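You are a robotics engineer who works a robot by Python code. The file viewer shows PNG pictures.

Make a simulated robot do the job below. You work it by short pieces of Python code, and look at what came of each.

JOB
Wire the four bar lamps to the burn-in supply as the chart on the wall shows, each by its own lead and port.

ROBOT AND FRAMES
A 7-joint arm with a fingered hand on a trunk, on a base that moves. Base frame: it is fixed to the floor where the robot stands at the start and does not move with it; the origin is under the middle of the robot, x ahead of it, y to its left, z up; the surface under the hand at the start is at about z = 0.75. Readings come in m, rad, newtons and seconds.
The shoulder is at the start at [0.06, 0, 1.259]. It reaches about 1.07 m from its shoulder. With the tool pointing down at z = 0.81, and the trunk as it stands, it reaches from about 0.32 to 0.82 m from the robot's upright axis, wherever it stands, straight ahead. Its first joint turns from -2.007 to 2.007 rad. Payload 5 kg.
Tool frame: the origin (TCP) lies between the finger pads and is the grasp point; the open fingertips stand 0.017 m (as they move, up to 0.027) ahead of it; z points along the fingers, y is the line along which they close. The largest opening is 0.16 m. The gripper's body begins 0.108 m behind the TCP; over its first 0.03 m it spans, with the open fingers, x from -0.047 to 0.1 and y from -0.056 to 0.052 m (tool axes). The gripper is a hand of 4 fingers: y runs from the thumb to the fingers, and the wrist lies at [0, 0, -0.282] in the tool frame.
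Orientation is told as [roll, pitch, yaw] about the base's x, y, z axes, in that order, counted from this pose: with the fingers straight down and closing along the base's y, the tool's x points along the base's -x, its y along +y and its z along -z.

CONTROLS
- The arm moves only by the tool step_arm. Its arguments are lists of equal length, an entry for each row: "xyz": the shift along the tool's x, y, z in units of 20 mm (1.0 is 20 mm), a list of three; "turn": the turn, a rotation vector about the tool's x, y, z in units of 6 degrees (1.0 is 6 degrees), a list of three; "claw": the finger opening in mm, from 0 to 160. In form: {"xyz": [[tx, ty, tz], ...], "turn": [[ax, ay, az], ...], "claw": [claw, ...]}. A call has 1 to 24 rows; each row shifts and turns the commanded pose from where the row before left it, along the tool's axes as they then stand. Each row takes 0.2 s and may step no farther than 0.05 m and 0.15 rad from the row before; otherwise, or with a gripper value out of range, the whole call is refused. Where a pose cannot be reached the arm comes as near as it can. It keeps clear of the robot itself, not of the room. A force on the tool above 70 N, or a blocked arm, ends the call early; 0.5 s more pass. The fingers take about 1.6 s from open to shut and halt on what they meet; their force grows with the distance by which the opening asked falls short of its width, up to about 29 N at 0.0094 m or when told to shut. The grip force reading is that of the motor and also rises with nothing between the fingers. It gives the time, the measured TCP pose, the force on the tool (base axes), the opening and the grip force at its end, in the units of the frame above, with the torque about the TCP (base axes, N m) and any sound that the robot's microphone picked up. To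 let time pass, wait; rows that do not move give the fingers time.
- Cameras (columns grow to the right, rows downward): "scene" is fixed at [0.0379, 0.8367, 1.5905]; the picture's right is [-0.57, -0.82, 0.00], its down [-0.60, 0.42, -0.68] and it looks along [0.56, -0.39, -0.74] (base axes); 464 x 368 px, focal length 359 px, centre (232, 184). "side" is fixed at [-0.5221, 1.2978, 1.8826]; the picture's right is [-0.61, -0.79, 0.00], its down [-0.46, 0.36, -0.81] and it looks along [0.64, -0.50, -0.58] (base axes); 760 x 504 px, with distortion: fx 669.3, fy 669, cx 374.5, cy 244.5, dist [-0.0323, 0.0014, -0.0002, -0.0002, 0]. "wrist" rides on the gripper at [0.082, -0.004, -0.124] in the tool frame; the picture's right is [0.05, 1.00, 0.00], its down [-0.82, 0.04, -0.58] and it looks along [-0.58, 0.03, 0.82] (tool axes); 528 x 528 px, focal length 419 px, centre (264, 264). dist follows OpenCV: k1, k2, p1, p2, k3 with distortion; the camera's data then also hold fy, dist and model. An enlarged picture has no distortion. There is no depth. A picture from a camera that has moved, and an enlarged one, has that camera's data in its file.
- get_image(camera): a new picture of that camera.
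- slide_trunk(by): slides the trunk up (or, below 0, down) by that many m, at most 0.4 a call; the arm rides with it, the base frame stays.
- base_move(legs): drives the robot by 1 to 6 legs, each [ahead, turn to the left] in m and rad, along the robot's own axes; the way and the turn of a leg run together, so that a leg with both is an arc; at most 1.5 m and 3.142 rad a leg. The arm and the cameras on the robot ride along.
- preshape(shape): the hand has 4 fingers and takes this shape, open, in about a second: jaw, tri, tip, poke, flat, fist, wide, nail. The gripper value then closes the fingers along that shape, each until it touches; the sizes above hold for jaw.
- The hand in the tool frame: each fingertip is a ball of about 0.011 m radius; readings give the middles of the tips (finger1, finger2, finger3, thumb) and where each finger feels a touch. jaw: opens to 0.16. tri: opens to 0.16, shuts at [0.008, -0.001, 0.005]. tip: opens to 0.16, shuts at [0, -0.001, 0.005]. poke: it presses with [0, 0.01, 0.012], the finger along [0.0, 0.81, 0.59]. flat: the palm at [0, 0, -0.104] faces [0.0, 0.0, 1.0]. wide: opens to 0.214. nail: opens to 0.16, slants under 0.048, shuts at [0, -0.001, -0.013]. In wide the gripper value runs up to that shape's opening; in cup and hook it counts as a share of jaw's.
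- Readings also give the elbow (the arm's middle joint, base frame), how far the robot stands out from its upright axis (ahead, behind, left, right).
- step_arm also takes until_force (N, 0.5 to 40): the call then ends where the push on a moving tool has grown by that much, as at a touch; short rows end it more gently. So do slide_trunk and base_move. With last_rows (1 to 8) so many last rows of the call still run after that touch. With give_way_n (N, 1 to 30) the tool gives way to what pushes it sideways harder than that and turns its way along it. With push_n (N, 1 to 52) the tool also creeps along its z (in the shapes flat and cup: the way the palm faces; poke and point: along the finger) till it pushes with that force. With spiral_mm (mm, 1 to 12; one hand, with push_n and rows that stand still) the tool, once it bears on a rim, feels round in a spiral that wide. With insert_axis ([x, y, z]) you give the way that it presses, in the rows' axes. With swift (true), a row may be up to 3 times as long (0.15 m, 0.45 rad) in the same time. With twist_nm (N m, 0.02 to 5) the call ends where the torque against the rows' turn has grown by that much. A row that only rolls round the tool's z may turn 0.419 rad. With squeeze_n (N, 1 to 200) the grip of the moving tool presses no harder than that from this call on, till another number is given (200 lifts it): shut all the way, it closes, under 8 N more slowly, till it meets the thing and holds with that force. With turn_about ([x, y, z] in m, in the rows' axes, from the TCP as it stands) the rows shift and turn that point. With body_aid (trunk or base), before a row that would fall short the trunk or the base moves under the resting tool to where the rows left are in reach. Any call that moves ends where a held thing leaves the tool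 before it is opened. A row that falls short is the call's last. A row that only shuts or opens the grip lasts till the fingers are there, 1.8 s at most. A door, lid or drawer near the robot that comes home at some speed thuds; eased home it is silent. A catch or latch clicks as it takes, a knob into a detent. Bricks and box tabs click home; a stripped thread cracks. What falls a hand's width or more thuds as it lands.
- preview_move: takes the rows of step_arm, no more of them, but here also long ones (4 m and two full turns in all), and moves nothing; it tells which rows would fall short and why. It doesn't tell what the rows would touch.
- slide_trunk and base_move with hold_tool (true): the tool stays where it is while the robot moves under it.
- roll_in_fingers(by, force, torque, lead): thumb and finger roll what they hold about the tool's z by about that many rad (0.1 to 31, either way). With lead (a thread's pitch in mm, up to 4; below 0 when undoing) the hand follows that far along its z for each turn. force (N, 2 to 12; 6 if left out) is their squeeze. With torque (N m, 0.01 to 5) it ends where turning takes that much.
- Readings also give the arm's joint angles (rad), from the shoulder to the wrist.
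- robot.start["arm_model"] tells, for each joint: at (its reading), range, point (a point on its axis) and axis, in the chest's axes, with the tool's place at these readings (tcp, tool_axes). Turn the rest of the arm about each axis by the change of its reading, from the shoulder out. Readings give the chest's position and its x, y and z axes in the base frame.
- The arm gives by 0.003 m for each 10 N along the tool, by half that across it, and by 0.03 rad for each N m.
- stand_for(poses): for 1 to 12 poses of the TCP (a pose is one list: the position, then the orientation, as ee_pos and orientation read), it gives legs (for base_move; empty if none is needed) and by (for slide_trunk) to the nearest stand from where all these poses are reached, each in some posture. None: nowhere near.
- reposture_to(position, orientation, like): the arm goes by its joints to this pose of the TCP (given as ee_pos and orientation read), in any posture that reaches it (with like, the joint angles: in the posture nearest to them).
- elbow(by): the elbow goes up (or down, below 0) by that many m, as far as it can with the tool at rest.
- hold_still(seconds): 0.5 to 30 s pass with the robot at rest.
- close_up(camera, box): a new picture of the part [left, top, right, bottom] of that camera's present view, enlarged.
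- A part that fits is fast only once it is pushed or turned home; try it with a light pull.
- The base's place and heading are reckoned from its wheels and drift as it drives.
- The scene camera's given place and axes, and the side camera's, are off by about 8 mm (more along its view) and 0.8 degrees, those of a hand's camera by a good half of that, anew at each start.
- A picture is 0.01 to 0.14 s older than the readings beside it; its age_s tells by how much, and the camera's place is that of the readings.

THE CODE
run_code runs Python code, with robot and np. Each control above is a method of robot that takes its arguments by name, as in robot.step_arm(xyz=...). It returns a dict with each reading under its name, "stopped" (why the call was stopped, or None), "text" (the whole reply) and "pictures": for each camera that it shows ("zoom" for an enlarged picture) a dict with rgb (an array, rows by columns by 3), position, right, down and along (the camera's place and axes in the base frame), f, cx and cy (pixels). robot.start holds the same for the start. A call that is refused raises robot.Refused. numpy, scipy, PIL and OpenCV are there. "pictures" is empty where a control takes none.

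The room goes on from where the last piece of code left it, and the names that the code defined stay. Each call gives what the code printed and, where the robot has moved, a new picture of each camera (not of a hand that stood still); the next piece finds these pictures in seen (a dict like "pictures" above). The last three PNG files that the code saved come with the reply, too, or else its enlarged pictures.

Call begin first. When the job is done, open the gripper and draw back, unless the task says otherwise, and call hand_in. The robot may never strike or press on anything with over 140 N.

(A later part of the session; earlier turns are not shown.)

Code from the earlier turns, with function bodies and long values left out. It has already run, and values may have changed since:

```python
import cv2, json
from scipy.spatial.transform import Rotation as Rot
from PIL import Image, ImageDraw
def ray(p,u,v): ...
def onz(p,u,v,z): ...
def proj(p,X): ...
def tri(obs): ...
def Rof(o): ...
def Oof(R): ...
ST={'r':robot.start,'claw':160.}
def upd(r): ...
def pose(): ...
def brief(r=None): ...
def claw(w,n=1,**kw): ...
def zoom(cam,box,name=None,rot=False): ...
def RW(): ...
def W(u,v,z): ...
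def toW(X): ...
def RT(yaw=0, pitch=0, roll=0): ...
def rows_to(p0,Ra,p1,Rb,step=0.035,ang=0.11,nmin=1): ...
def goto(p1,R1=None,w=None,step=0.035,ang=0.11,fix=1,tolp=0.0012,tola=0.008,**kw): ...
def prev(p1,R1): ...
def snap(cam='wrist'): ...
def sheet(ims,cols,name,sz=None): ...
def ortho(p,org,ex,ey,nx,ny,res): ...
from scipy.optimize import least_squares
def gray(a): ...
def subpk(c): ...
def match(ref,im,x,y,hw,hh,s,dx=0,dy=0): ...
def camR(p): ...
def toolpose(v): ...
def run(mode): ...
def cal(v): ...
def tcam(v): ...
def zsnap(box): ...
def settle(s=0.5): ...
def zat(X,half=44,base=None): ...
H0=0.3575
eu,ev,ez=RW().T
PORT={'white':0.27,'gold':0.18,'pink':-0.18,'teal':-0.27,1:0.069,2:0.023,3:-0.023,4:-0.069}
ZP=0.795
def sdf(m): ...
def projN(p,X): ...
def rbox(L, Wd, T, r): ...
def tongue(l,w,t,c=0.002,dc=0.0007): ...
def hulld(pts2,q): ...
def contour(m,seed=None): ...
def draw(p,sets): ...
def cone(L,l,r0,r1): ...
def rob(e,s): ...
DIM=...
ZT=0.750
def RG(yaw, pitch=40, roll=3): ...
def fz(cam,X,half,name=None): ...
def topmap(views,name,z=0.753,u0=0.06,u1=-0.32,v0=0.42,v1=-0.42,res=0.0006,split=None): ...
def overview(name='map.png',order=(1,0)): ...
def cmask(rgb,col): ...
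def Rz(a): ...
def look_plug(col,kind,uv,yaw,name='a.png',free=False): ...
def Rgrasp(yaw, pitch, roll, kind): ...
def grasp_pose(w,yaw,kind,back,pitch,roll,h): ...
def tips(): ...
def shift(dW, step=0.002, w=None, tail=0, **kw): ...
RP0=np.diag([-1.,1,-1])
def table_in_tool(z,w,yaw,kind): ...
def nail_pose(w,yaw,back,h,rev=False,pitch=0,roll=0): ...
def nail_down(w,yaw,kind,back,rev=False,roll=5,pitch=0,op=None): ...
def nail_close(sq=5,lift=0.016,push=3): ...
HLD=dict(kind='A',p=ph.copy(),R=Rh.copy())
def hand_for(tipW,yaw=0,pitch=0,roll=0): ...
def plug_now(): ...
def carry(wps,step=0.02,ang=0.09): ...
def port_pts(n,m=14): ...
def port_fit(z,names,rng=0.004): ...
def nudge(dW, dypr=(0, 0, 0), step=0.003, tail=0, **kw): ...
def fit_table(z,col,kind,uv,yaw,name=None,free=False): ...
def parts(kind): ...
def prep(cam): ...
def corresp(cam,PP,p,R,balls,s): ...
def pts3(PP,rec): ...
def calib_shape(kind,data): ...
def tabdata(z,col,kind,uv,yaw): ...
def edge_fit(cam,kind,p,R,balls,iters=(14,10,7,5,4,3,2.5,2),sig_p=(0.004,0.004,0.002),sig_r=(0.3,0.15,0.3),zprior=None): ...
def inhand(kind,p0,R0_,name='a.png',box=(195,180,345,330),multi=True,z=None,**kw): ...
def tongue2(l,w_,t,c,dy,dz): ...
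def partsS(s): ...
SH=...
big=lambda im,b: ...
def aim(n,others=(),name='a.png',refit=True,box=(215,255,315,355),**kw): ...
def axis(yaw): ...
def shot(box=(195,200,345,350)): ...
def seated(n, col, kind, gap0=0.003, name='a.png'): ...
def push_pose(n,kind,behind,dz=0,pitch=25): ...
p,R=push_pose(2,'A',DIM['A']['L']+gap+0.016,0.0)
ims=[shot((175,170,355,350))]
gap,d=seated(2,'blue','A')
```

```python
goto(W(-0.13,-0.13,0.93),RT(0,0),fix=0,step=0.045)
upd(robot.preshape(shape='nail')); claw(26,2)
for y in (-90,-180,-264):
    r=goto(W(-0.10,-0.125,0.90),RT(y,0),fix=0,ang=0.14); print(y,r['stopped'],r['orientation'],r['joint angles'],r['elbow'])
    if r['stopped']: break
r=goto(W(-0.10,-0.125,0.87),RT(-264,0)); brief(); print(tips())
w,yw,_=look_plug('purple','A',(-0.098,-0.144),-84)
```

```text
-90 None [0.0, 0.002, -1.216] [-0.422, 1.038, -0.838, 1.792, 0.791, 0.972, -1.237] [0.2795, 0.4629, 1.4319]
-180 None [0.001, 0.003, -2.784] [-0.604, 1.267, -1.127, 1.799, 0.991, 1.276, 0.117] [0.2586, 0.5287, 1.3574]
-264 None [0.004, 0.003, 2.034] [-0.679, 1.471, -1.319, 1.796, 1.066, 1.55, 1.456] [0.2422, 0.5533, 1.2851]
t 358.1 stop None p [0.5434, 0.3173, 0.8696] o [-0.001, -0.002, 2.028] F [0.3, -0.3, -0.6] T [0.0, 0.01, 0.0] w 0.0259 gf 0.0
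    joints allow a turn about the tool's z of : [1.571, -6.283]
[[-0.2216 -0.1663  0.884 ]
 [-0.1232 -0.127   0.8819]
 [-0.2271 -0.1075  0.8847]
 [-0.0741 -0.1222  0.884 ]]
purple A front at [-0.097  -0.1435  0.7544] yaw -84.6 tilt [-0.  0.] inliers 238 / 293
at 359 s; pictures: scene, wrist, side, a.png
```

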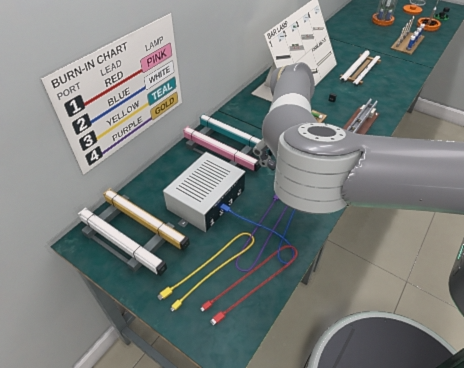

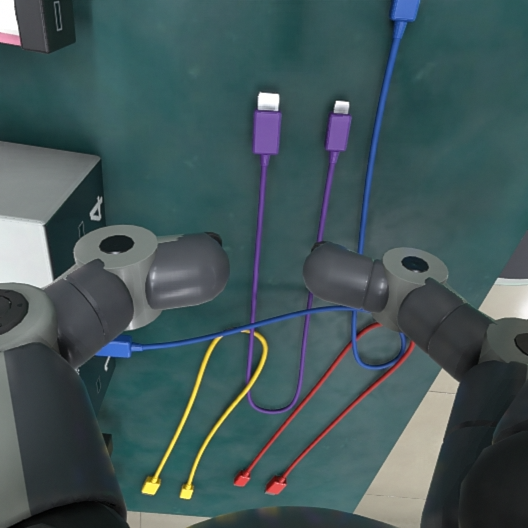

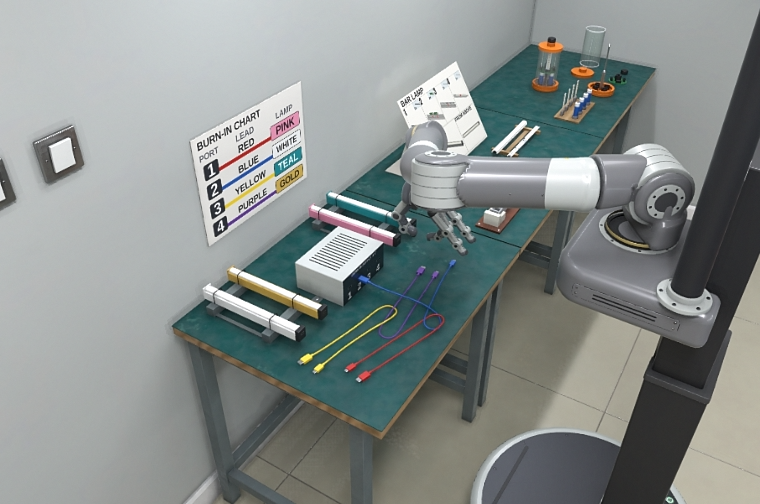

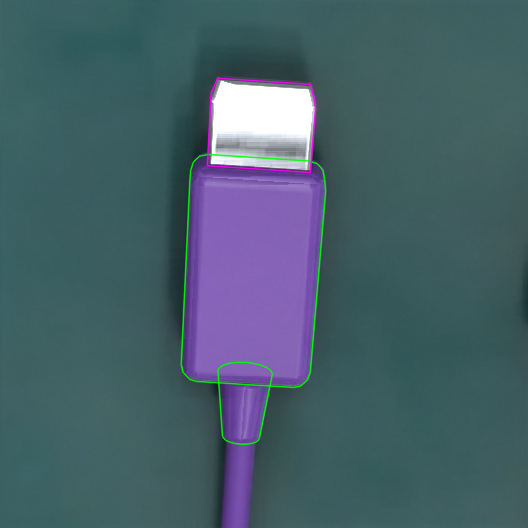

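```python
def nail_close(sq=5,lift=0.012,push=3,full=False):
    r=claw(ST['claw'],3,push_n=push)
    r=claw(0,3,push_n=push,squeeze_n=sq); brief()
    r=shift([0,0,0.004],0.002,tail=1); r=shift([0,0,lift-0.004],0.002,tail=1); brief()
    if full: r=claw(0,8,squeeze_n=200); brief()
    return r
def set_down(op=26):
    p,_=pose(); r=shift([0,0,-(p[2]-ZT-0.012)],0.004)
    r=shift([0,0,-0.014],0.001,until_force=2); brief()
    r=claw(op,3); r=shift([0,0,0.04],0.008)
nail_down(w,yw,'A',0.015,rev=True,roll=5)
nail_close(lift=0.02)
Image.fromarray(shot()).save('a.png')
assert ST['r']['grip_width']>0.005
r=goto(W(-0.15,-0.122,0.785),RG(-272,0,5),fix=0,step=0.015); r=goto(W(-0.205,-0.112,0.78),RG(-282,0,5),fix=0,step=0.015); brief()
set_down()
w,yw,_=look_plug('purple','A',(-0.208,-0.127),-102,'b.png')
```

```text
t 365.7 stop None p [0.5455, 0.3127, 0.7509] o [0.083, 0.001, 2.019] F [0.7, -0.1, 0.6] T [0.02, 0.0, 0.0] w 0.0239 gf 0.1
    mean force : [-0.04, -0.43, 1.17]
    touch : [None, None, None, [0.0001, -0.0244, -0.0009]]
t 368.3 stop None p [0.5453, 0.314, 0.7511] o [0.083, 0.001, 2.019] F [0.1, 0.6, 1.5] T [0.03, -0.05, 0.0] w 0.0111 gf 5.0
    mean force : [0.17, -0.04, 1.9]
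    touch : [None, [-0.0004, 0.0073, -0.0096], None, [0.0002, -0.0104, -0.0075]]
    joints allow a turn about the tool's z of : [1.396, -6.283]
t 371.2 stop None p [0.544, 0.3136, 0.7703] o [0.084, 0.001, 2.018] F [-1.0, 0.0, 0.2] T [-0.02, -0.01, 0.0] w 0.0078 gf 5.0
    touch : [None, [0.0002, 0.007, -0.0015], None, [-0.0003, -0.0092, -0.0029]]
    joints allow a turn about the tool's z of : [1.396, -6.109]
t 373.8 stop None p [0.4411, 0.2917, 0.7801] o [0.094, 0.004, 1.722] F [-0.4, -0.5, -0.8] T [0.02, -0.03, 0.0] w 0.0078 gf 4.8
    touch : [None, [-0.0001, 0.0069, -0.0023], None, [0.0006, -0.0098, -0.0022]]
    joints allow a turn about the tool's z of : [1.396, -6.283]
t 378.1 stop stopped in row 12: the force on the tool changed by as much as was asked; the commanded pose now lies on the row's line, as far along as the tool got p [0.4412, 0.2929, 0.7541] o [0.092, 0.004, 1.725] F [0.0, -0.5, 1.1] T [-0.04, 0.0, -0.03] w 0.0077 gf 4.7
    touch : [None, [0.0004, 0.007, -0.0014], None, [0.0004, -0.0092, -0.0036]]
    joints allow a turn about the tool's z of : [1.222, -6.283]
    stopped in row 12 : the force on the tool changed by as much as was asked; the commanded pose now lies on the row's line, as far along as the tool got
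purple A front at [-0.2075 -0.1266  0.7544] yaw -104.8 tilt [-0.0001 -0.    ] inliers 194 / 274
at 382 s; pictures: scene, wrist, side, a.png, b.png
```

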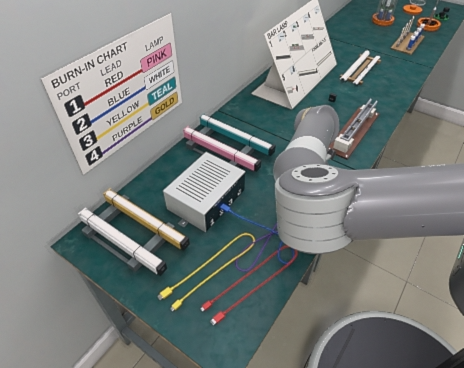

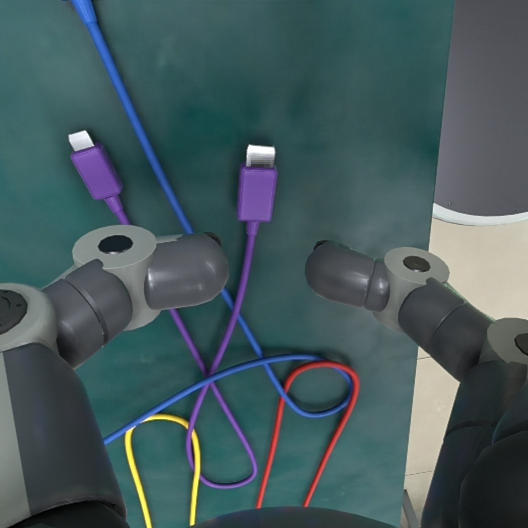

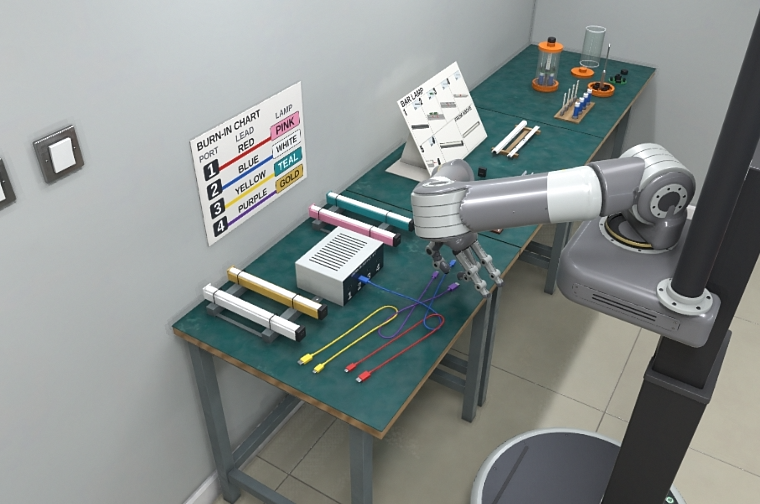

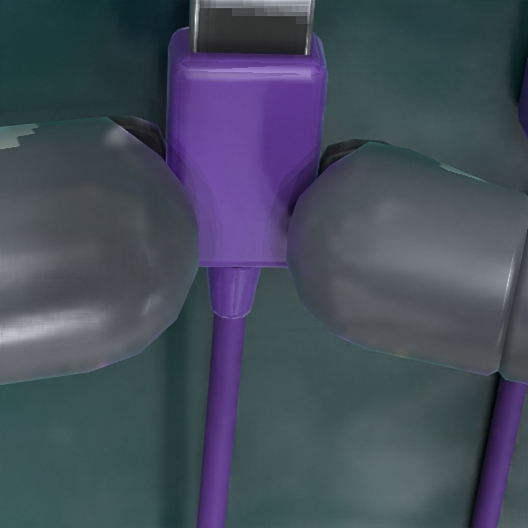

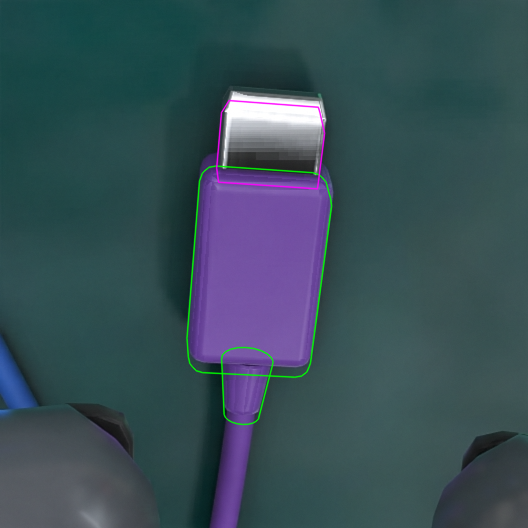

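```python
def approach(col,kind,uv,yaw,back,roll=5,name='c.png',h=0.05):
    p,R=nail_pose(uv,yaw,back,h,False,0,roll); r=goto(p,R,w=DIM[kind]['W']*1000+12,fix=0); assert not r['stopped']
    w,yw,_=look_plug(col,kind,uv,yaw,name)
    print(tips()); return w,yw
def grab(w,yw,kind,back,roll=5,push=4,sq=5):
    nail_down(w,yw,kind,back,roll=roll); zg=cal(zsnap([195,180,345,330])); print('plug in tool before closing',table_in_tool(zg,w,yw,kind)[0]*1000)
    nail_close(sq=sq,push=push,full=True)
    ph,Rh=inhand(kind,[-back+0.001,-0.002,-0.003],RP0,name='a.png'); HLD.update(kind=kind,p=ph,R=Rh)
goto(W(-0.2,-0.11,0.86),RT(-282,0),fix=0)
for y in (-195,-105): r=goto(W(-0.2,-0.11,0.86),RT(y,0),fix=0,ang=0.14); assert not r['stopped']
w,yw=approach('purple','A',(-0.208,-0.128),-105,0.0235)
grab(w,yw,'A',0.0235)
```

```text
purple A front at [-0.2083 -0.1285  0.7544] yaw -105.1 tilt [0.0001 0.0002] inliers 245 / 260
[[-0.0714 -0.11    0.8248]
 [-0.1763 -0.1127  0.8132]
 [-0.0886 -0.167   0.8264]
 [-0.2254 -0.0993  0.8119]]
t 395.1 stop None p [0.4399, 0.2972, 0.7511] o [0.082, 0.004, -1.479] F [0.0, -0.3, 0.6] T [0.02, 0.0, -0.01] w 0.0238 gf 0.0
    mean force : [0.12, 0.01, 0.52]
plug in tool before closing [-21.6519   1.5097  -3.3994]
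t 397.6 stop None p [0.4413, 0.2988, 0.7492] o [0.079, 0.004, -1.479] F [-1.0, -0.5, 1.6] T [-0.02, 0.01, 0.01] w 0.0109 gf 5.2
    mean force : [-1.07, 0.26, 3.01]
    touch : [None, [0.0001, 0.0058, -0.0095], None, [0.0, -0.0141, -0.007]]
    joints allow a turn about the tool's z of : [4.538, -1.396]
t 399.5 stop None p [0.4427, 0.2982, 0.7599] o [0.081, 0.003, -1.482] F [0.2, -0.1, -0.7] T [0.0, 0.02, -0.02] w 0.0104 gf 5.1
    touch : [None, [-0.0003, 0.0054, -0.0087], None, [-0.0003, -0.0097, -0.0098]]
    joints allow a turn about the tool's z of : [4.538, -1.396]
t 401.2 stop None p [0.4427, 0.2984, 0.7598] o [0.08, 0.003, -1.48] F [-0.8, -0.1, 1.0] T [0.0, 0.02, 0.02] w 0.0075 gf 29.0
    mean force : [0.15, -0.09, -0.1]
    touch : [None, [-0.0009, 0.0055, -0.0062], None, [-0.0008, -0.0093, -0.0071]]
    joints allow a turn about the tool's z of : [4.538, -1.396]
in hand: front [-21.9  -2.   -4.9] tip [-30.9  -2.   -5. ] y,p(down+),r(left up+) [ 0.1 -0.7 -1.9] cost 0.10 sdz 0.26
at 401 s; pictures: scene, wrist, side, c.png, a.png
```

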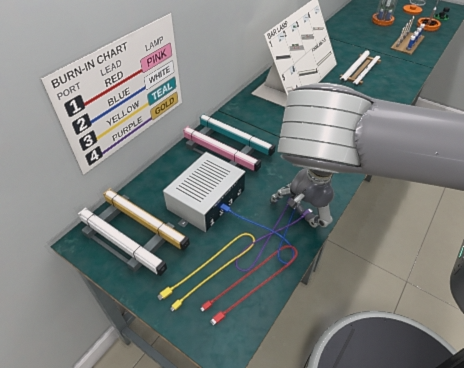

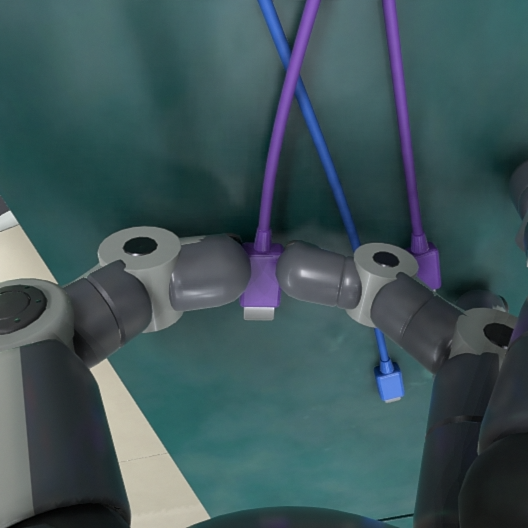

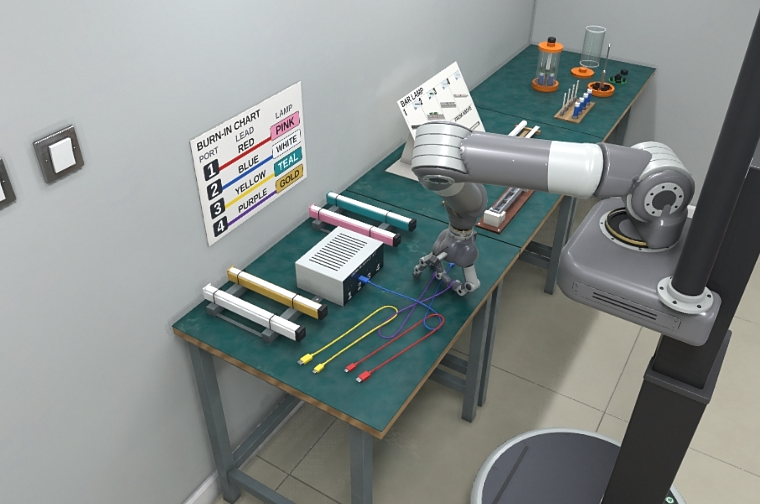

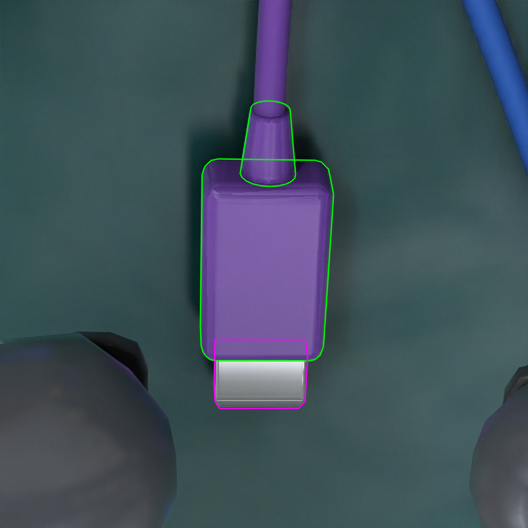

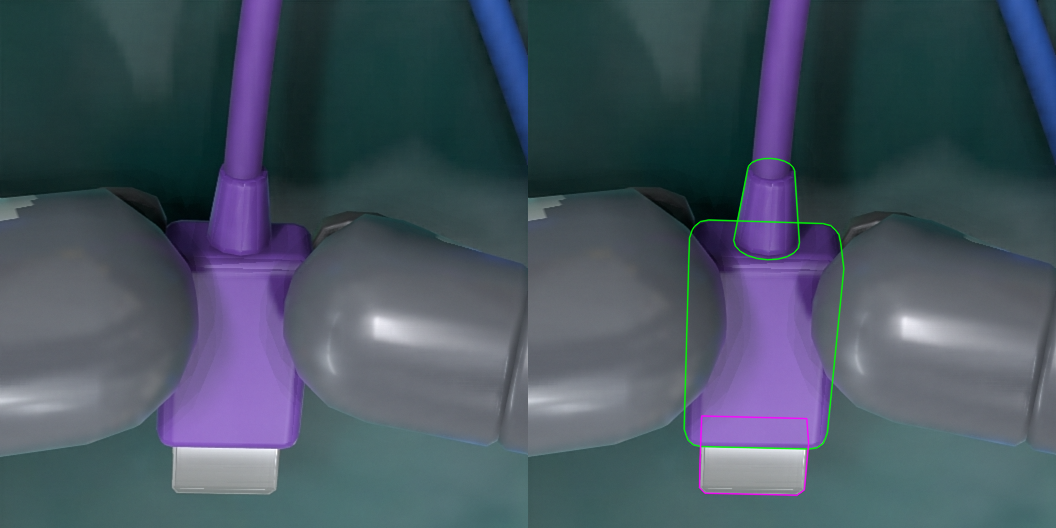

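```python
r=claw(0,4,squeeze_n=6)
r=shift([0,0,-0.014],0.001,until_force=2); brief()
r=claw(26,3); r=shift([0,0,0.04],0.008)
w,yw,_=look_plug('purple','A',(-0.208,-0.128),-105,'b.png')
goto(W(-0.2,-0.11,0.86),RT(-105,0),fix=0)
for y in (-195,-285): r=goto(W(-0.2,-0.11,0.86),RT(y,0),fix=0,ang=0.14); assert not r['stopped']
RP1=RP0@np.diag([-1.,-1,1])
def grab(w,yw,kind,back,roll=5,push=4,sq=5,rev=False):
    nail_down(w,yw,kind,back,roll=roll,rev=rev); box=(195,150,345,300) if rev else (195,180,345,330); HLD['box']=box; HLD['RP']=RP1 if rev else RP0
    zg=cal(zsnap(box)); pt,Rt=table_in_tool(zg,w,yw,kind); print('plug in tool before closing',pt*1000)
    pf,Rf=inhand(kind,pt,Rt,name=None,z=zg['raw']); im0=ST['im']
    dy=pf[1]+0.002
    if abs(dy)>0.0012:
        p,R=pose(); shift([0,0,0.001]); shift(RW().T@R@[0,dy,0],0.002,tail=1); shift([0,0,-0.003],0.00075,until_force=2.5)
    nail_close(sq=sq,push=push,full=True)
    ph,Rh=inhand(kind,[pf[0],-0.002,-0.003],HLD['RP'],name='t.png',box=box); HLD.update(kind=kind,p=ph,R=Rh)
    t=np.array(Image.open('t.png')); sheet([im0,t[:,:528],t[:,528:]],3,'a.png')
p,R=nail_pose(w,yw,0.0235,0.04,True,0,5); goto(p,R,w=26,fix=0)
grab(w,yw,'A',0.0235,rev=True)
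```

```text
t 404.5 stop stopped in row 7: the force on the tool changed by as much as was asked; the commanded pose now lies on the row's line, as far along as the tool got p [0.4412, 0.2985, 0.7553] o [0.082, 0.003, -1.479] F [-0.7, -0.2, 1.4] T [0.0, -0.13, 0.0] w 0.0067 gf 5.4
    touch : [[0.03, 0.0926, 0.0138], [-0.0011, 0.0058, -0.0026], [-0.03, 0.0938, 0.0138], [-0.0005, -0.0099, -0.0021]]
    joints allow a turn about the tool's z of : [4.538, -1.396]
    stopped in row 7 : the force on the tool changed by as much as was asked; the commanded pose now lies on the row's line, as far along as the tool got
purple A front at [-0.2115 -0.1277  0.7544] yaw -108.3 tilt [0.     0.0002] inliers 248 / 263
t 421.0 stop None p [0.4384, 0.2984, 0.7508] o [0.085, -0.003, 1.608] F [-1.0, 0.2, 1.1] T [0.04, -0.1, -0.02] w 0.0243 gf 0.1
    mean force : [-0.18, -0.5, 2.08]
    touch : [None, None, None, [0.0011, -0.0259, -0.0011]]
plug in tool before closing [22.5891 -1.3162 -3.869 ]
in hand: front [22.9 -1.4 -4.2] tip [31.9 -1.4 -4.1] y,p(down+),r(left up+) [0.3 1.  4.6] cost 0.07 sdz 0.26
t 423.6 stop None p [0.4385, 0.2989, 0.7494] o [0.084, -0.003, 1.608] F [1.1, -0.2, 5.7] T [0.01, -0.13, -0.03] w 0.0102 gf 4.8
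    mean force : [1.08, -0.03, 3.89]
    touch : [None, [-0.0001, 0.0058, -0.0089], None, [-0.0001, -0.0141, -0.0067]]
    joints allow a turn about the tool's z of : [1.222, -6.283]
t 425.8 stop None p [0.4377, 0.2989, 0.7607] o [0.085, -0.003, 1.606] F [-0.3, 0.4, 0.1] T [0.02, 0.02, -0.01] w 0.0091 gf 5.0
    touch : [None, [0.0019, 0.0061, -0.0025], None, [0.0003, -0.0098, -0.0036]]
    joints allow a turn about the tool's z of : [1.222, -6.283]
t 427.9 stop None p [0.4376, 0.2989, 0.7606] o [0.085, -0.002, 1.606] F [0.1, 1.0, 0.0] T [-0.01, -0.02, 0.01] w 0.0055 gf 29.2
    mean force : [0.1, -0.07, -0.19]
    touch : [None, [0.0024, 0.0047, -0.0022], None, [0.0017, -0.0114, -0.002]]
    joints allow a turn about the tool's z of : [1.222, -6.283]
in hand: front [24.  -2.7 -3. ] tip [33.  -2.7 -3.1] y,p(down+),r(left up+) [-0.3 -0.8 10.6] cost 0.04 sdz 0.29
at 428 s; pictures: scene, wrist, side, b.png, t.png, a.png
```

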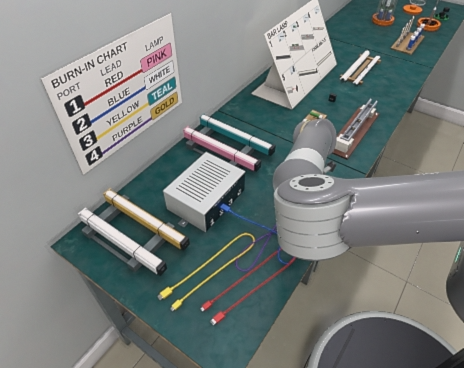

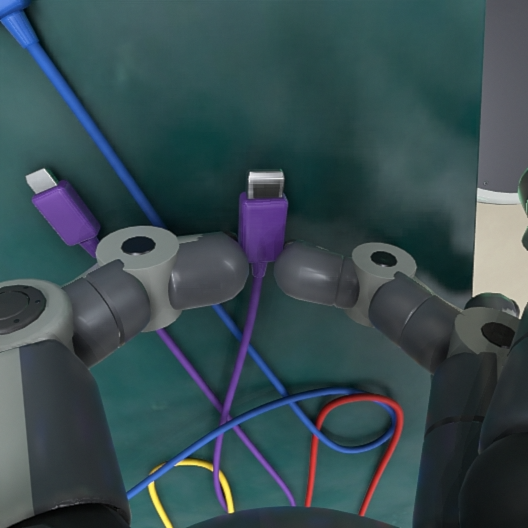

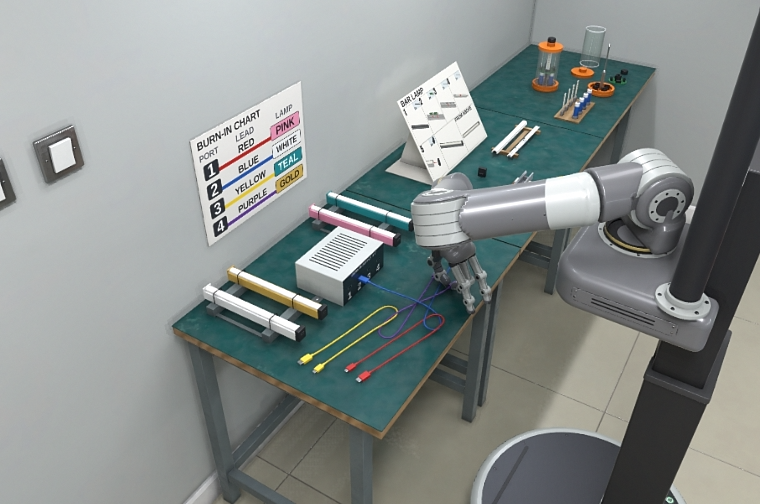

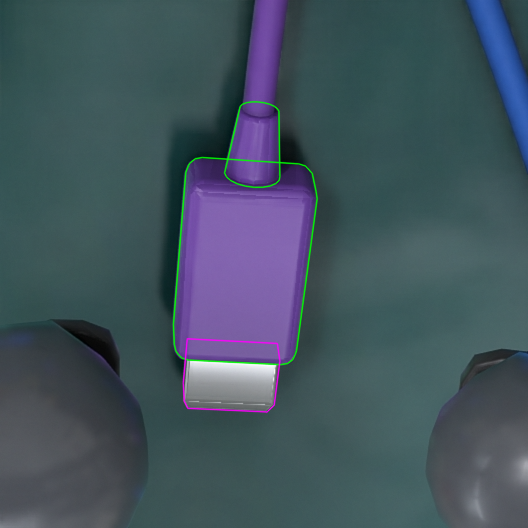

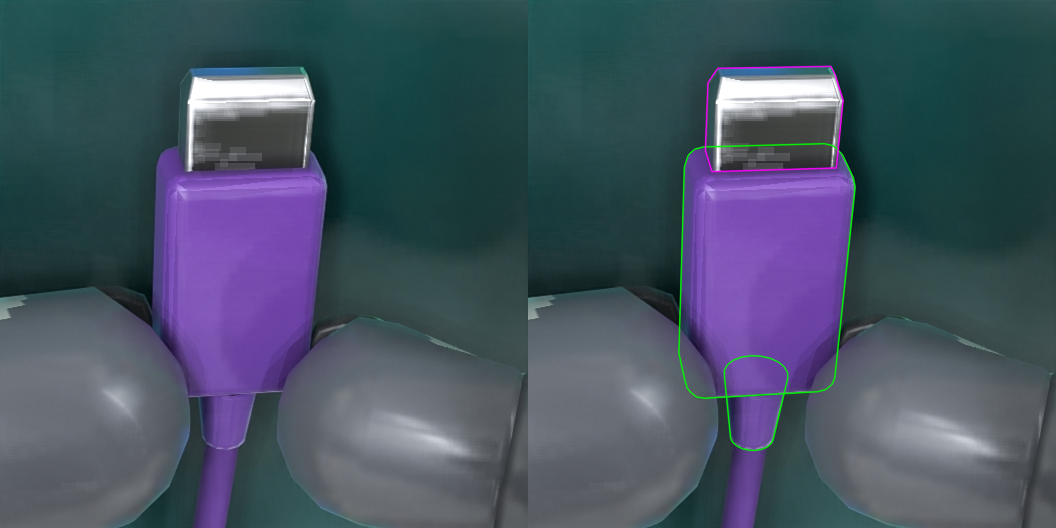

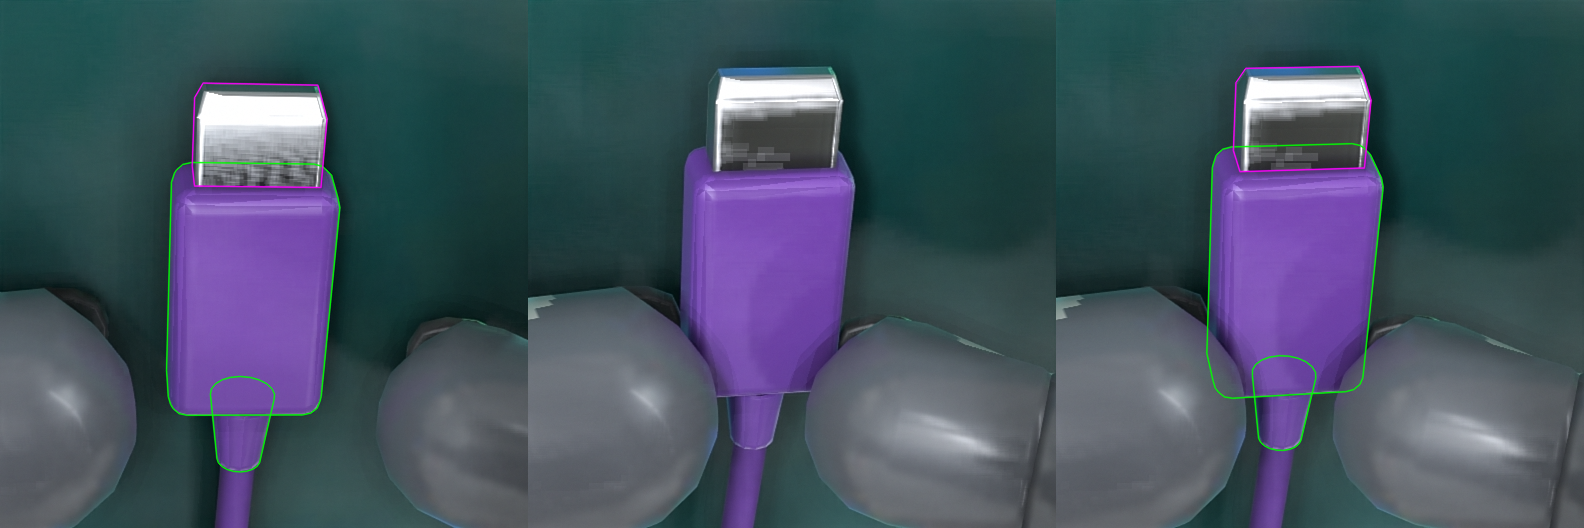

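```python
def top_fit(z):
    res=0.0002; v0=0.08; u0=0.055; nx=800; ny=150
    o=W(u0,v0,0.835); g=gray(ortho(z,o,-ev,-eu,nx,ny,res)); ob=[];X=[]
    for k in range(13):
        vk=(6-k)*0.011685; q=projN(z,np.array([W(0.030,vk+a,0.835) for a in(-0.005,0.005)]+[W(0.044,vk+a,0.835) for a in(-0.005,0.005)]))
        if q.min()<2 or q.max()>526: continue
        c=int(round((v0-vk)/res)); rows=slice(int((u0-0.044)/res),int((u0-0.040)/res)); pr=g[rows,c-27:c+28].mean(0)
        if pr.max()-pr.min()<50: continue
        wv=np.clip((pr.max()+pr.min())/2-pr+0,0,None); cx=c-27+(wv*np.arange(55)).sum()/wv.sum()
        col=g[:,int(round(cx))-3:int(round(cx))+4].mean(1); lo=col[rows].mean(); hi=col[int((u0-0.029)/res):int((u0-0.027)/res)].mean(); th=(lo+hi)/2
        if hi-lo<50: continue
        j=rows.stop+np.argmax(col[rows.stop:]>th); cy=j-1+(th-col[j-1])/(col[j]-col[j-1])
        ob.append(projN(z,o-ev*cx*res-eu*cy*res)); X.append(W(0.0354,vk,0.835))
    if len(X)<3: print('top_fit: only',len(X),'slits'); return np.zeros(3),-1
    ob=np.array(ob);X=np.array(X)
    def f(x):
        Xn=(X-z['position'])@Rot.from_rotvec(x[3:]).as_matrix().T+z['position']+RW()@x[:3]
        return np.r_[((projN(z,Xn)-ob)/0.4).ravel(),x[:3]/0.001,x[3:]/0.002]
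    s=least_squares(f,np.zeros(6),x_scale=0.001,loss='soft_l1')
    print('top_fit',len(X),'slits, shift',np.round(s.x[:3]*1000,1),'rot',np.round(s.x[3:],4),'rms px %.2f'%(0.4*np.sqrt(np.mean(s.fun[:-6]**2))))
    return s.x,len(X)
def aim_rev(n,refit=True,name='a.png',top=True):
    settle(); kind=HLD['kind']; ims=[]
    if refit: HLD['p'],HLD['R']=inhand(kind,HLD['p'],HLD['R'],name=None,multi=False,box=HLD['box']); ims.append(ST['im'])
    z=cal(snap()); ims.append(z['rgb'])
    tipw=z['tpm']+z['tRm']@(HLD['p']+HLD['R']@[DIM[kind]['tl'],0,0]); raw=toW(tipw)-[0,PORT[n],ZP]
    if top:
        x,k=top_fit(z)
        if k>0: tipw=Rot.from_rotvec(x[3:]).inv().apply(tipw-RW()@x[:3]-z['position'])+z['position']
    e=Rot.from_matrix(RW().T@z['tRm']@HLD['R']).as_euler('ZYX',degrees=True); err=toW(tipw)-[0,PORT[n],ZP]
    print('TIP rel. port (mm)',np.round(err*1000,1),'by readings alone',np.round(raw*1000,1),'ypr',np.round(e,1))
    sheet(ims,len(ims),name); return err,e
ok=carry([((-0.21,-0.135,0.79),-105),((-0.13,-0.13,0.80),-62),((-0.06,-0.085,0.80),-22),((-0.026,-0.066,0.796),-7)],step=0.015)
err,e=aim_rev(4); print(tips())
fz('side',W(-0.02,-0.07,0.80),42,'b.png'); fz('scene',W(-0.02,-0.07,0.80),31,'c.png')
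```

```text
(array([-0.2094, -0.1354,  0.7901]), array([-104.9452,    0.0905,   -0.2687])) F [-0.8, -0.5, -0.4] w 0.0055 28.8 [-0.695  1.593 -1.136  1.883  1.133  1.529  1.747]
(array([-0.1306, -0.1303,  0.8008]), array([-61.9766,  -0.0235,  -0.0392])) F [0.6, 0.1, -0.4] w 0.0055 29.1 [-0.707  1.553 -1.133  1.747  1.044  1.367  1.267]
(array([-0.0593, -0.0827,  0.7985]), array([-22.0407,  -0.0237,  -0.0965])) F [-0.7, -0.8, -0.4] w 0.0055 29.2 [-0.738  1.508 -1.087  1.648  1.016  1.187  0.815]
(array([-0.026 , -0.0675,  0.7959]), array([-6.8475,  0.2057, -0.0398])) F [0.0, -0.6, 0.2] w 0.0055 29.5 [-0.71   1.492 -1.058  1.574  0.997  1.121  0.634]
in hand: front [23.2 -2.8 -2.8] tip [32.2 -2.8 -3.3] y,p(down+),r(left up+) [-0.1 -3.5  8.7] cost 0.23 sdz 0.33
top_fit: only 0 slits
TIP rel. port (mm) [-27.7   0.9   1.1] by readings alone [-27.7   0.9   1.1] ypr [-6.4 -2.6 -1.8]
[[-0.0399 -0.1645  0.8073]
 [-0.0612 -0.0782  0.8081]
 [-0.1016 -0.1578  0.8073]
 [-0.0571 -0.0476  0.8033]]
at 435 s; pictures: scene, wrist, side, a.png, b.png, c.png
```

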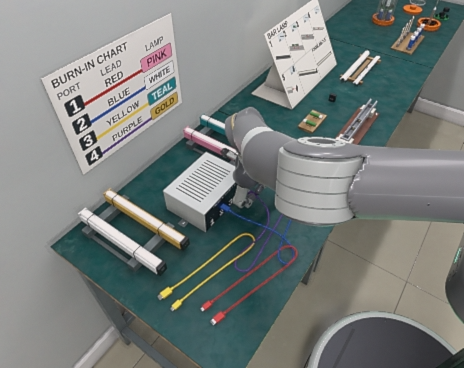

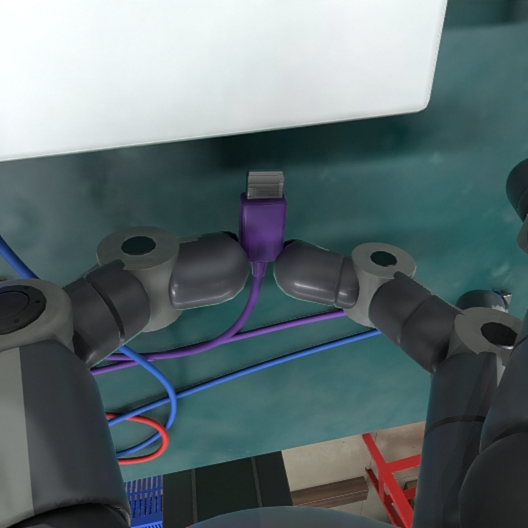

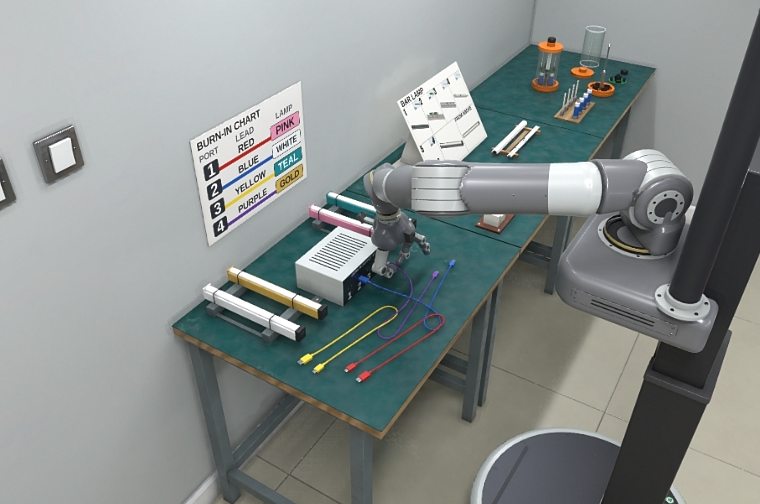

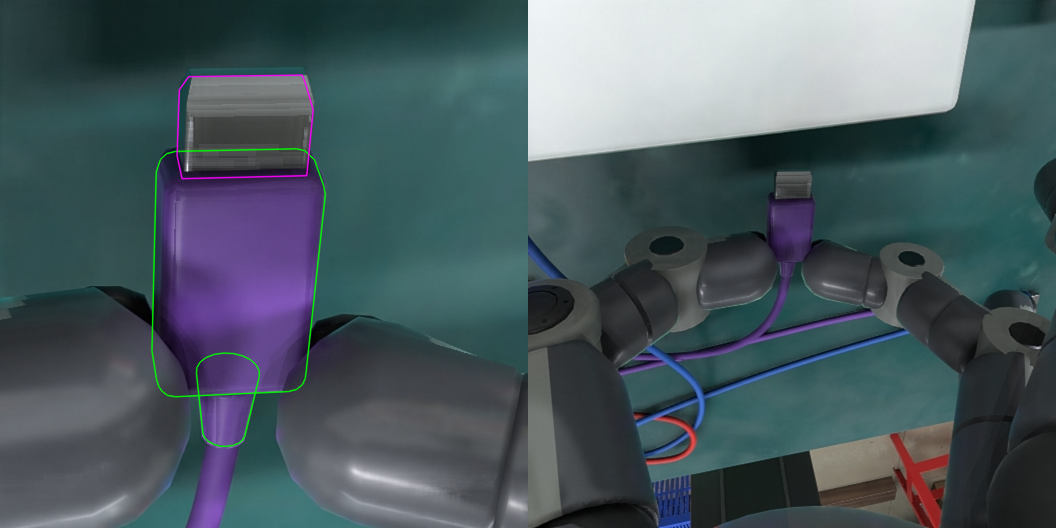

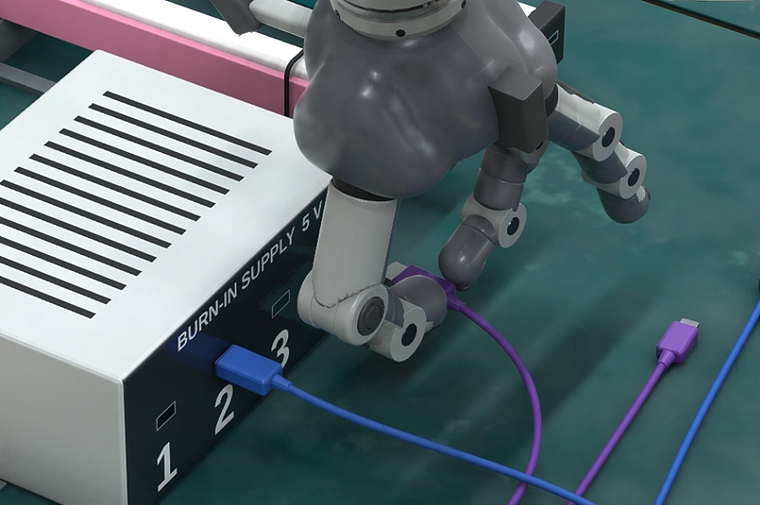

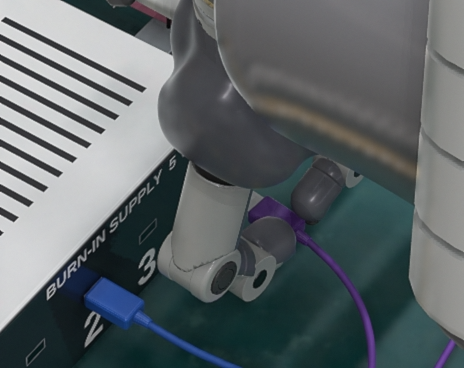

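```python
HLD['p']=np.array([0.024,-0.0027,-0.003]); HLD['R']=RP1@Rot.from_euler('ZYX',[-0.2,-0.8,9.2],degrees=True).as_matrix()
err,e=aim_rev(4,refit=False,top=False)
YW=-7.5
r=nudge(-0.005*axis(YW)-err,np.array([YW,0,0])-e,tail=2); brief(); print(tips())
err,e=aim_rev(4,refit=False); brief()
fz('side',W(-0.02,-0.07,0.80),42,'b.png'); fz('scene',W(-0.01,-0.07,0.80),31,'c.png')
```

```text
TIP rel. port (mm) [-26.8   0.7   0.9] by readings alone [-26.8   0.7   0.9] ypr [-6.9  0.  -1.4]
t 437.2 stop None p [0.5818, 0.3939, 0.7942] o [0.161, -0.014, -2.913] F [0.2, 0.0, -0.6] T [0.04, -0.02, -0.02] w 0.0055 gf 28.9
    mean force : [0.27, 0.33, 0.0]
    touch : [None, [0.0026, 0.0055, -0.0018], None, [0.0018, -0.011, -0.0019]]
    joints allow a turn about the tool's z of : [2.443, -4.887]
[[-0.0185 -0.1634  0.8052]
 [-0.0391 -0.0769  0.8079]
 [-0.0801 -0.1561  0.8052]
 [-0.0347 -0.0462  0.8038]]
top_fit 4 slits, shift [-0.6  0.6 -0.4] rot [-0.0001  0.0001 -0.0018] rms px 0.19
TIP rel. port (mm) [-4.4  0.8  0.9] by readings alone [-5.1  1.5  0.5] ypr [-7.5  0.  -0. ]
t 437.7 stop None p [0.5818, 0.394, 0.7941] o [0.161, -0.014, -2.913] F [-0.2, -0.2, -0.3] T [-0.02, -0.03, 0.01] w 0.0055 gf 29.2
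    mean force : [0.16, -0.15, -0.07]
    touch : [None, [0.0021, 0.0056, -0.0019], None, [0.0019, -0.0106, -0.0023]]
at 438 s; pictures: scene, wrist, side, a.png, b.png, c.png
```

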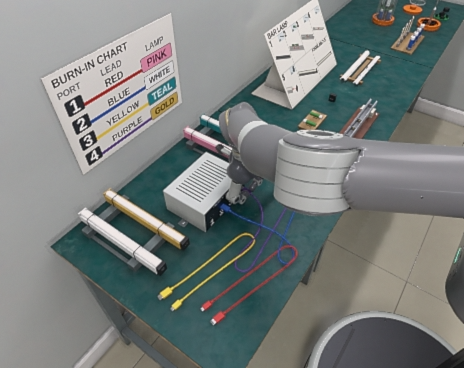

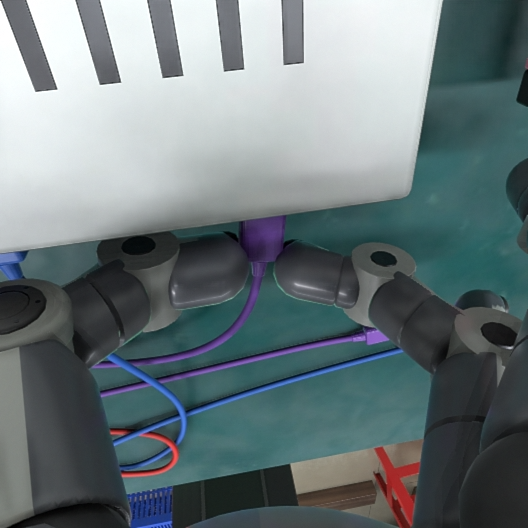

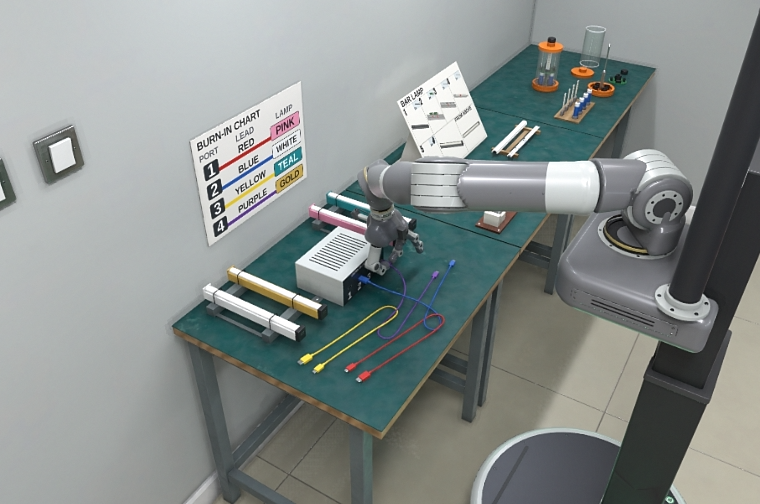

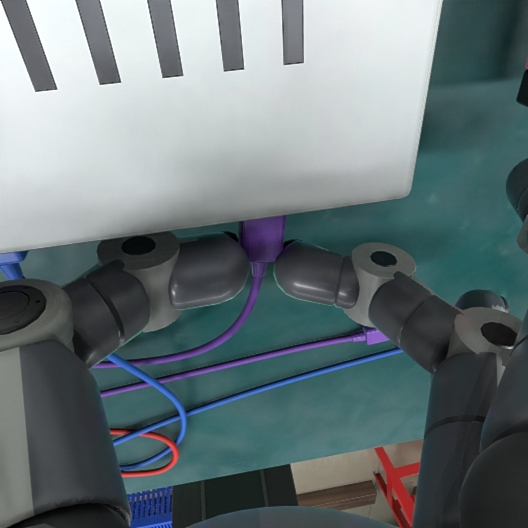

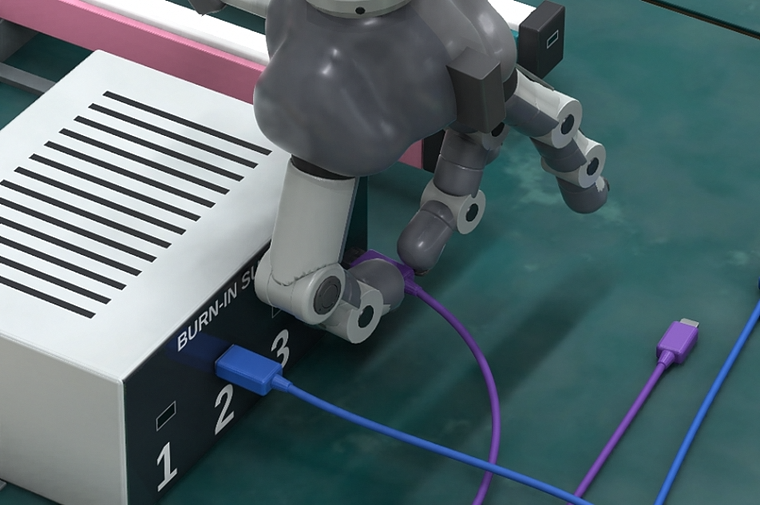

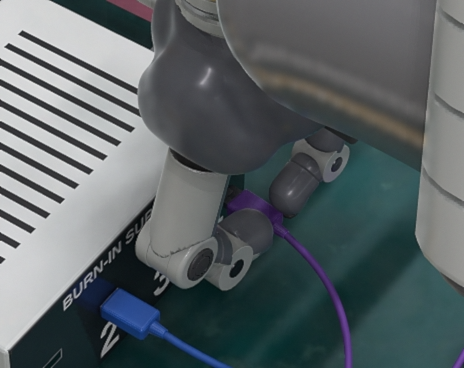

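```python
def fW(r=None):
    r=r or ST['r']; return RW().T@np.array(r.get('mean force',r['contact_force']))
def st(tag=''):
    r=ST['r']; t=r.get('touch') or [None]*4
    print(tag,'F(u,v,z)',np.round(fW(),1),'w',r['grip_width'],'idle',t[0],t[2],'thumb',t[3],'fing',t[1],'stop' if r['stopped'] else '',r.get('heard',''))
r=nudge([0,0,-0.0008],tail=2)
err,e=aim_rev(4,refit=False)
r=nudge(0.011*axis(YW),step=0.0006,until_force=3); st()
err,e=aim_rev(4,refit=False); st()
fz('scene',W(-0.01,-0.07,0.80),31,'c.png')
```

```text
top_fit 5 slits, shift [-0.7  0.3  0.4] rot [-0.0003  0.0002 -0.0029] rms px 0.12
TIP rel. port (mm) [-3.4  1.4 -0.2] by readings alone [-4.2  1.8  0.2] ypr [-7.4 -0.   0. ]
 F(u,v,z) [-0.5  0.2  0.4] w 0.0031 idle None None thumb [0.0025, -0.0091, -0.0011] fing [0.002, 0.0064, -0.0009] stop 
top_fit 5 slits, shift [-1.1  1.  -0.1] rot [-0.0001  0.0002 -0.0026] rms px 0.16
TIP rel. port (mm) [1.8 1.5 0.1] by readings alone [0.6 2.7 0.1] ypr [-7.4 -0.1  0. ]
 F(u,v,z) [0.2 0.2 1. ] w 0.0031 idle None None thumb [0.0018, -0.01, -0.0012] fing [0.0023, 0.0064, -0.0006]
at 442 s; pictures: scene, wrist, side, a.png, c.png
```

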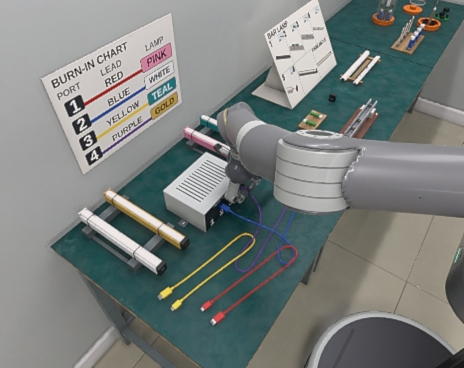

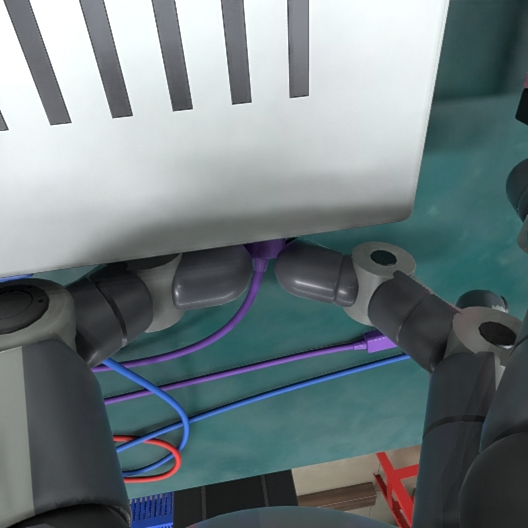

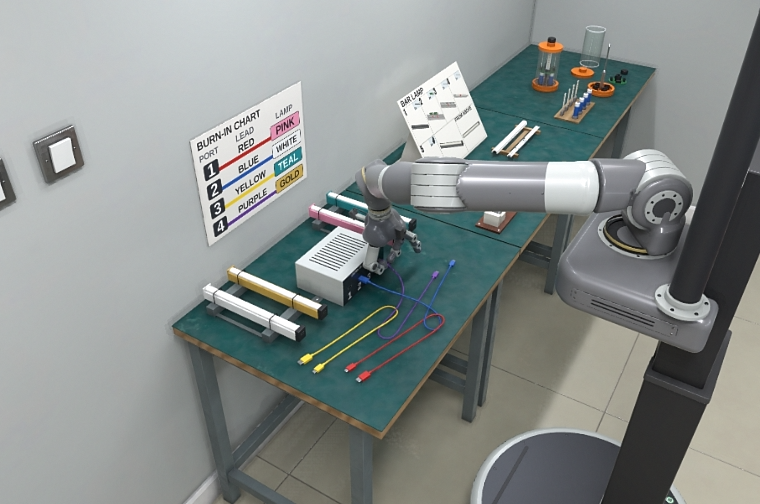

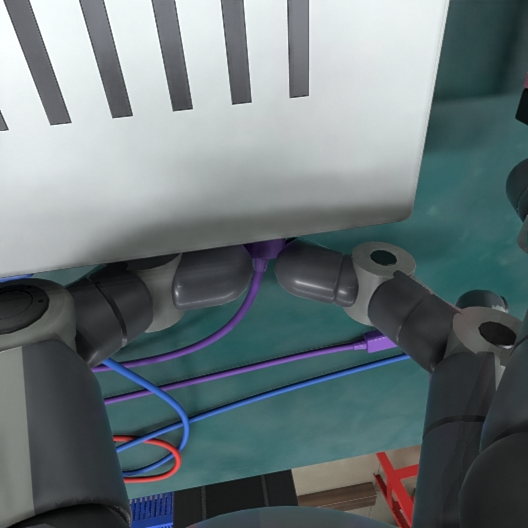

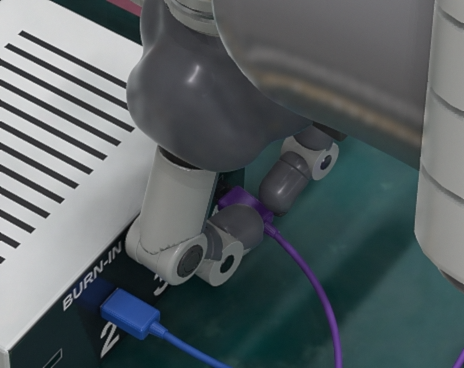

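```python
r=nudge(-0.028*axis(YW),step=0.003,tail=1); st()
settle(); HLD['p'],HLD['R']=inhand('A',HLD['p'],HLD['R'],name='a.png',box=HLD['box'],sig_p=(0.004,0.004,0.004))
fz('side',W(-0.04,-0.07,0.80),42,'b.png')
```

```text
F(u,v,z) [1.  0.3 0.2] w 0.0028 idle None None thumb [0.0022, -0.01, -0.001] fing [0.0015, 0.0064, -0.0008]  
in hand: front [23.3 -1.7 -1.4] tip [32.3 -1.5 -2.2] y,p(down+),r(left up+) [-1.3 -5.2  9.1] cost 0.11 sdz 0.31
at 445 s; pictures: scene, wrist, side, a.png, b.png
```

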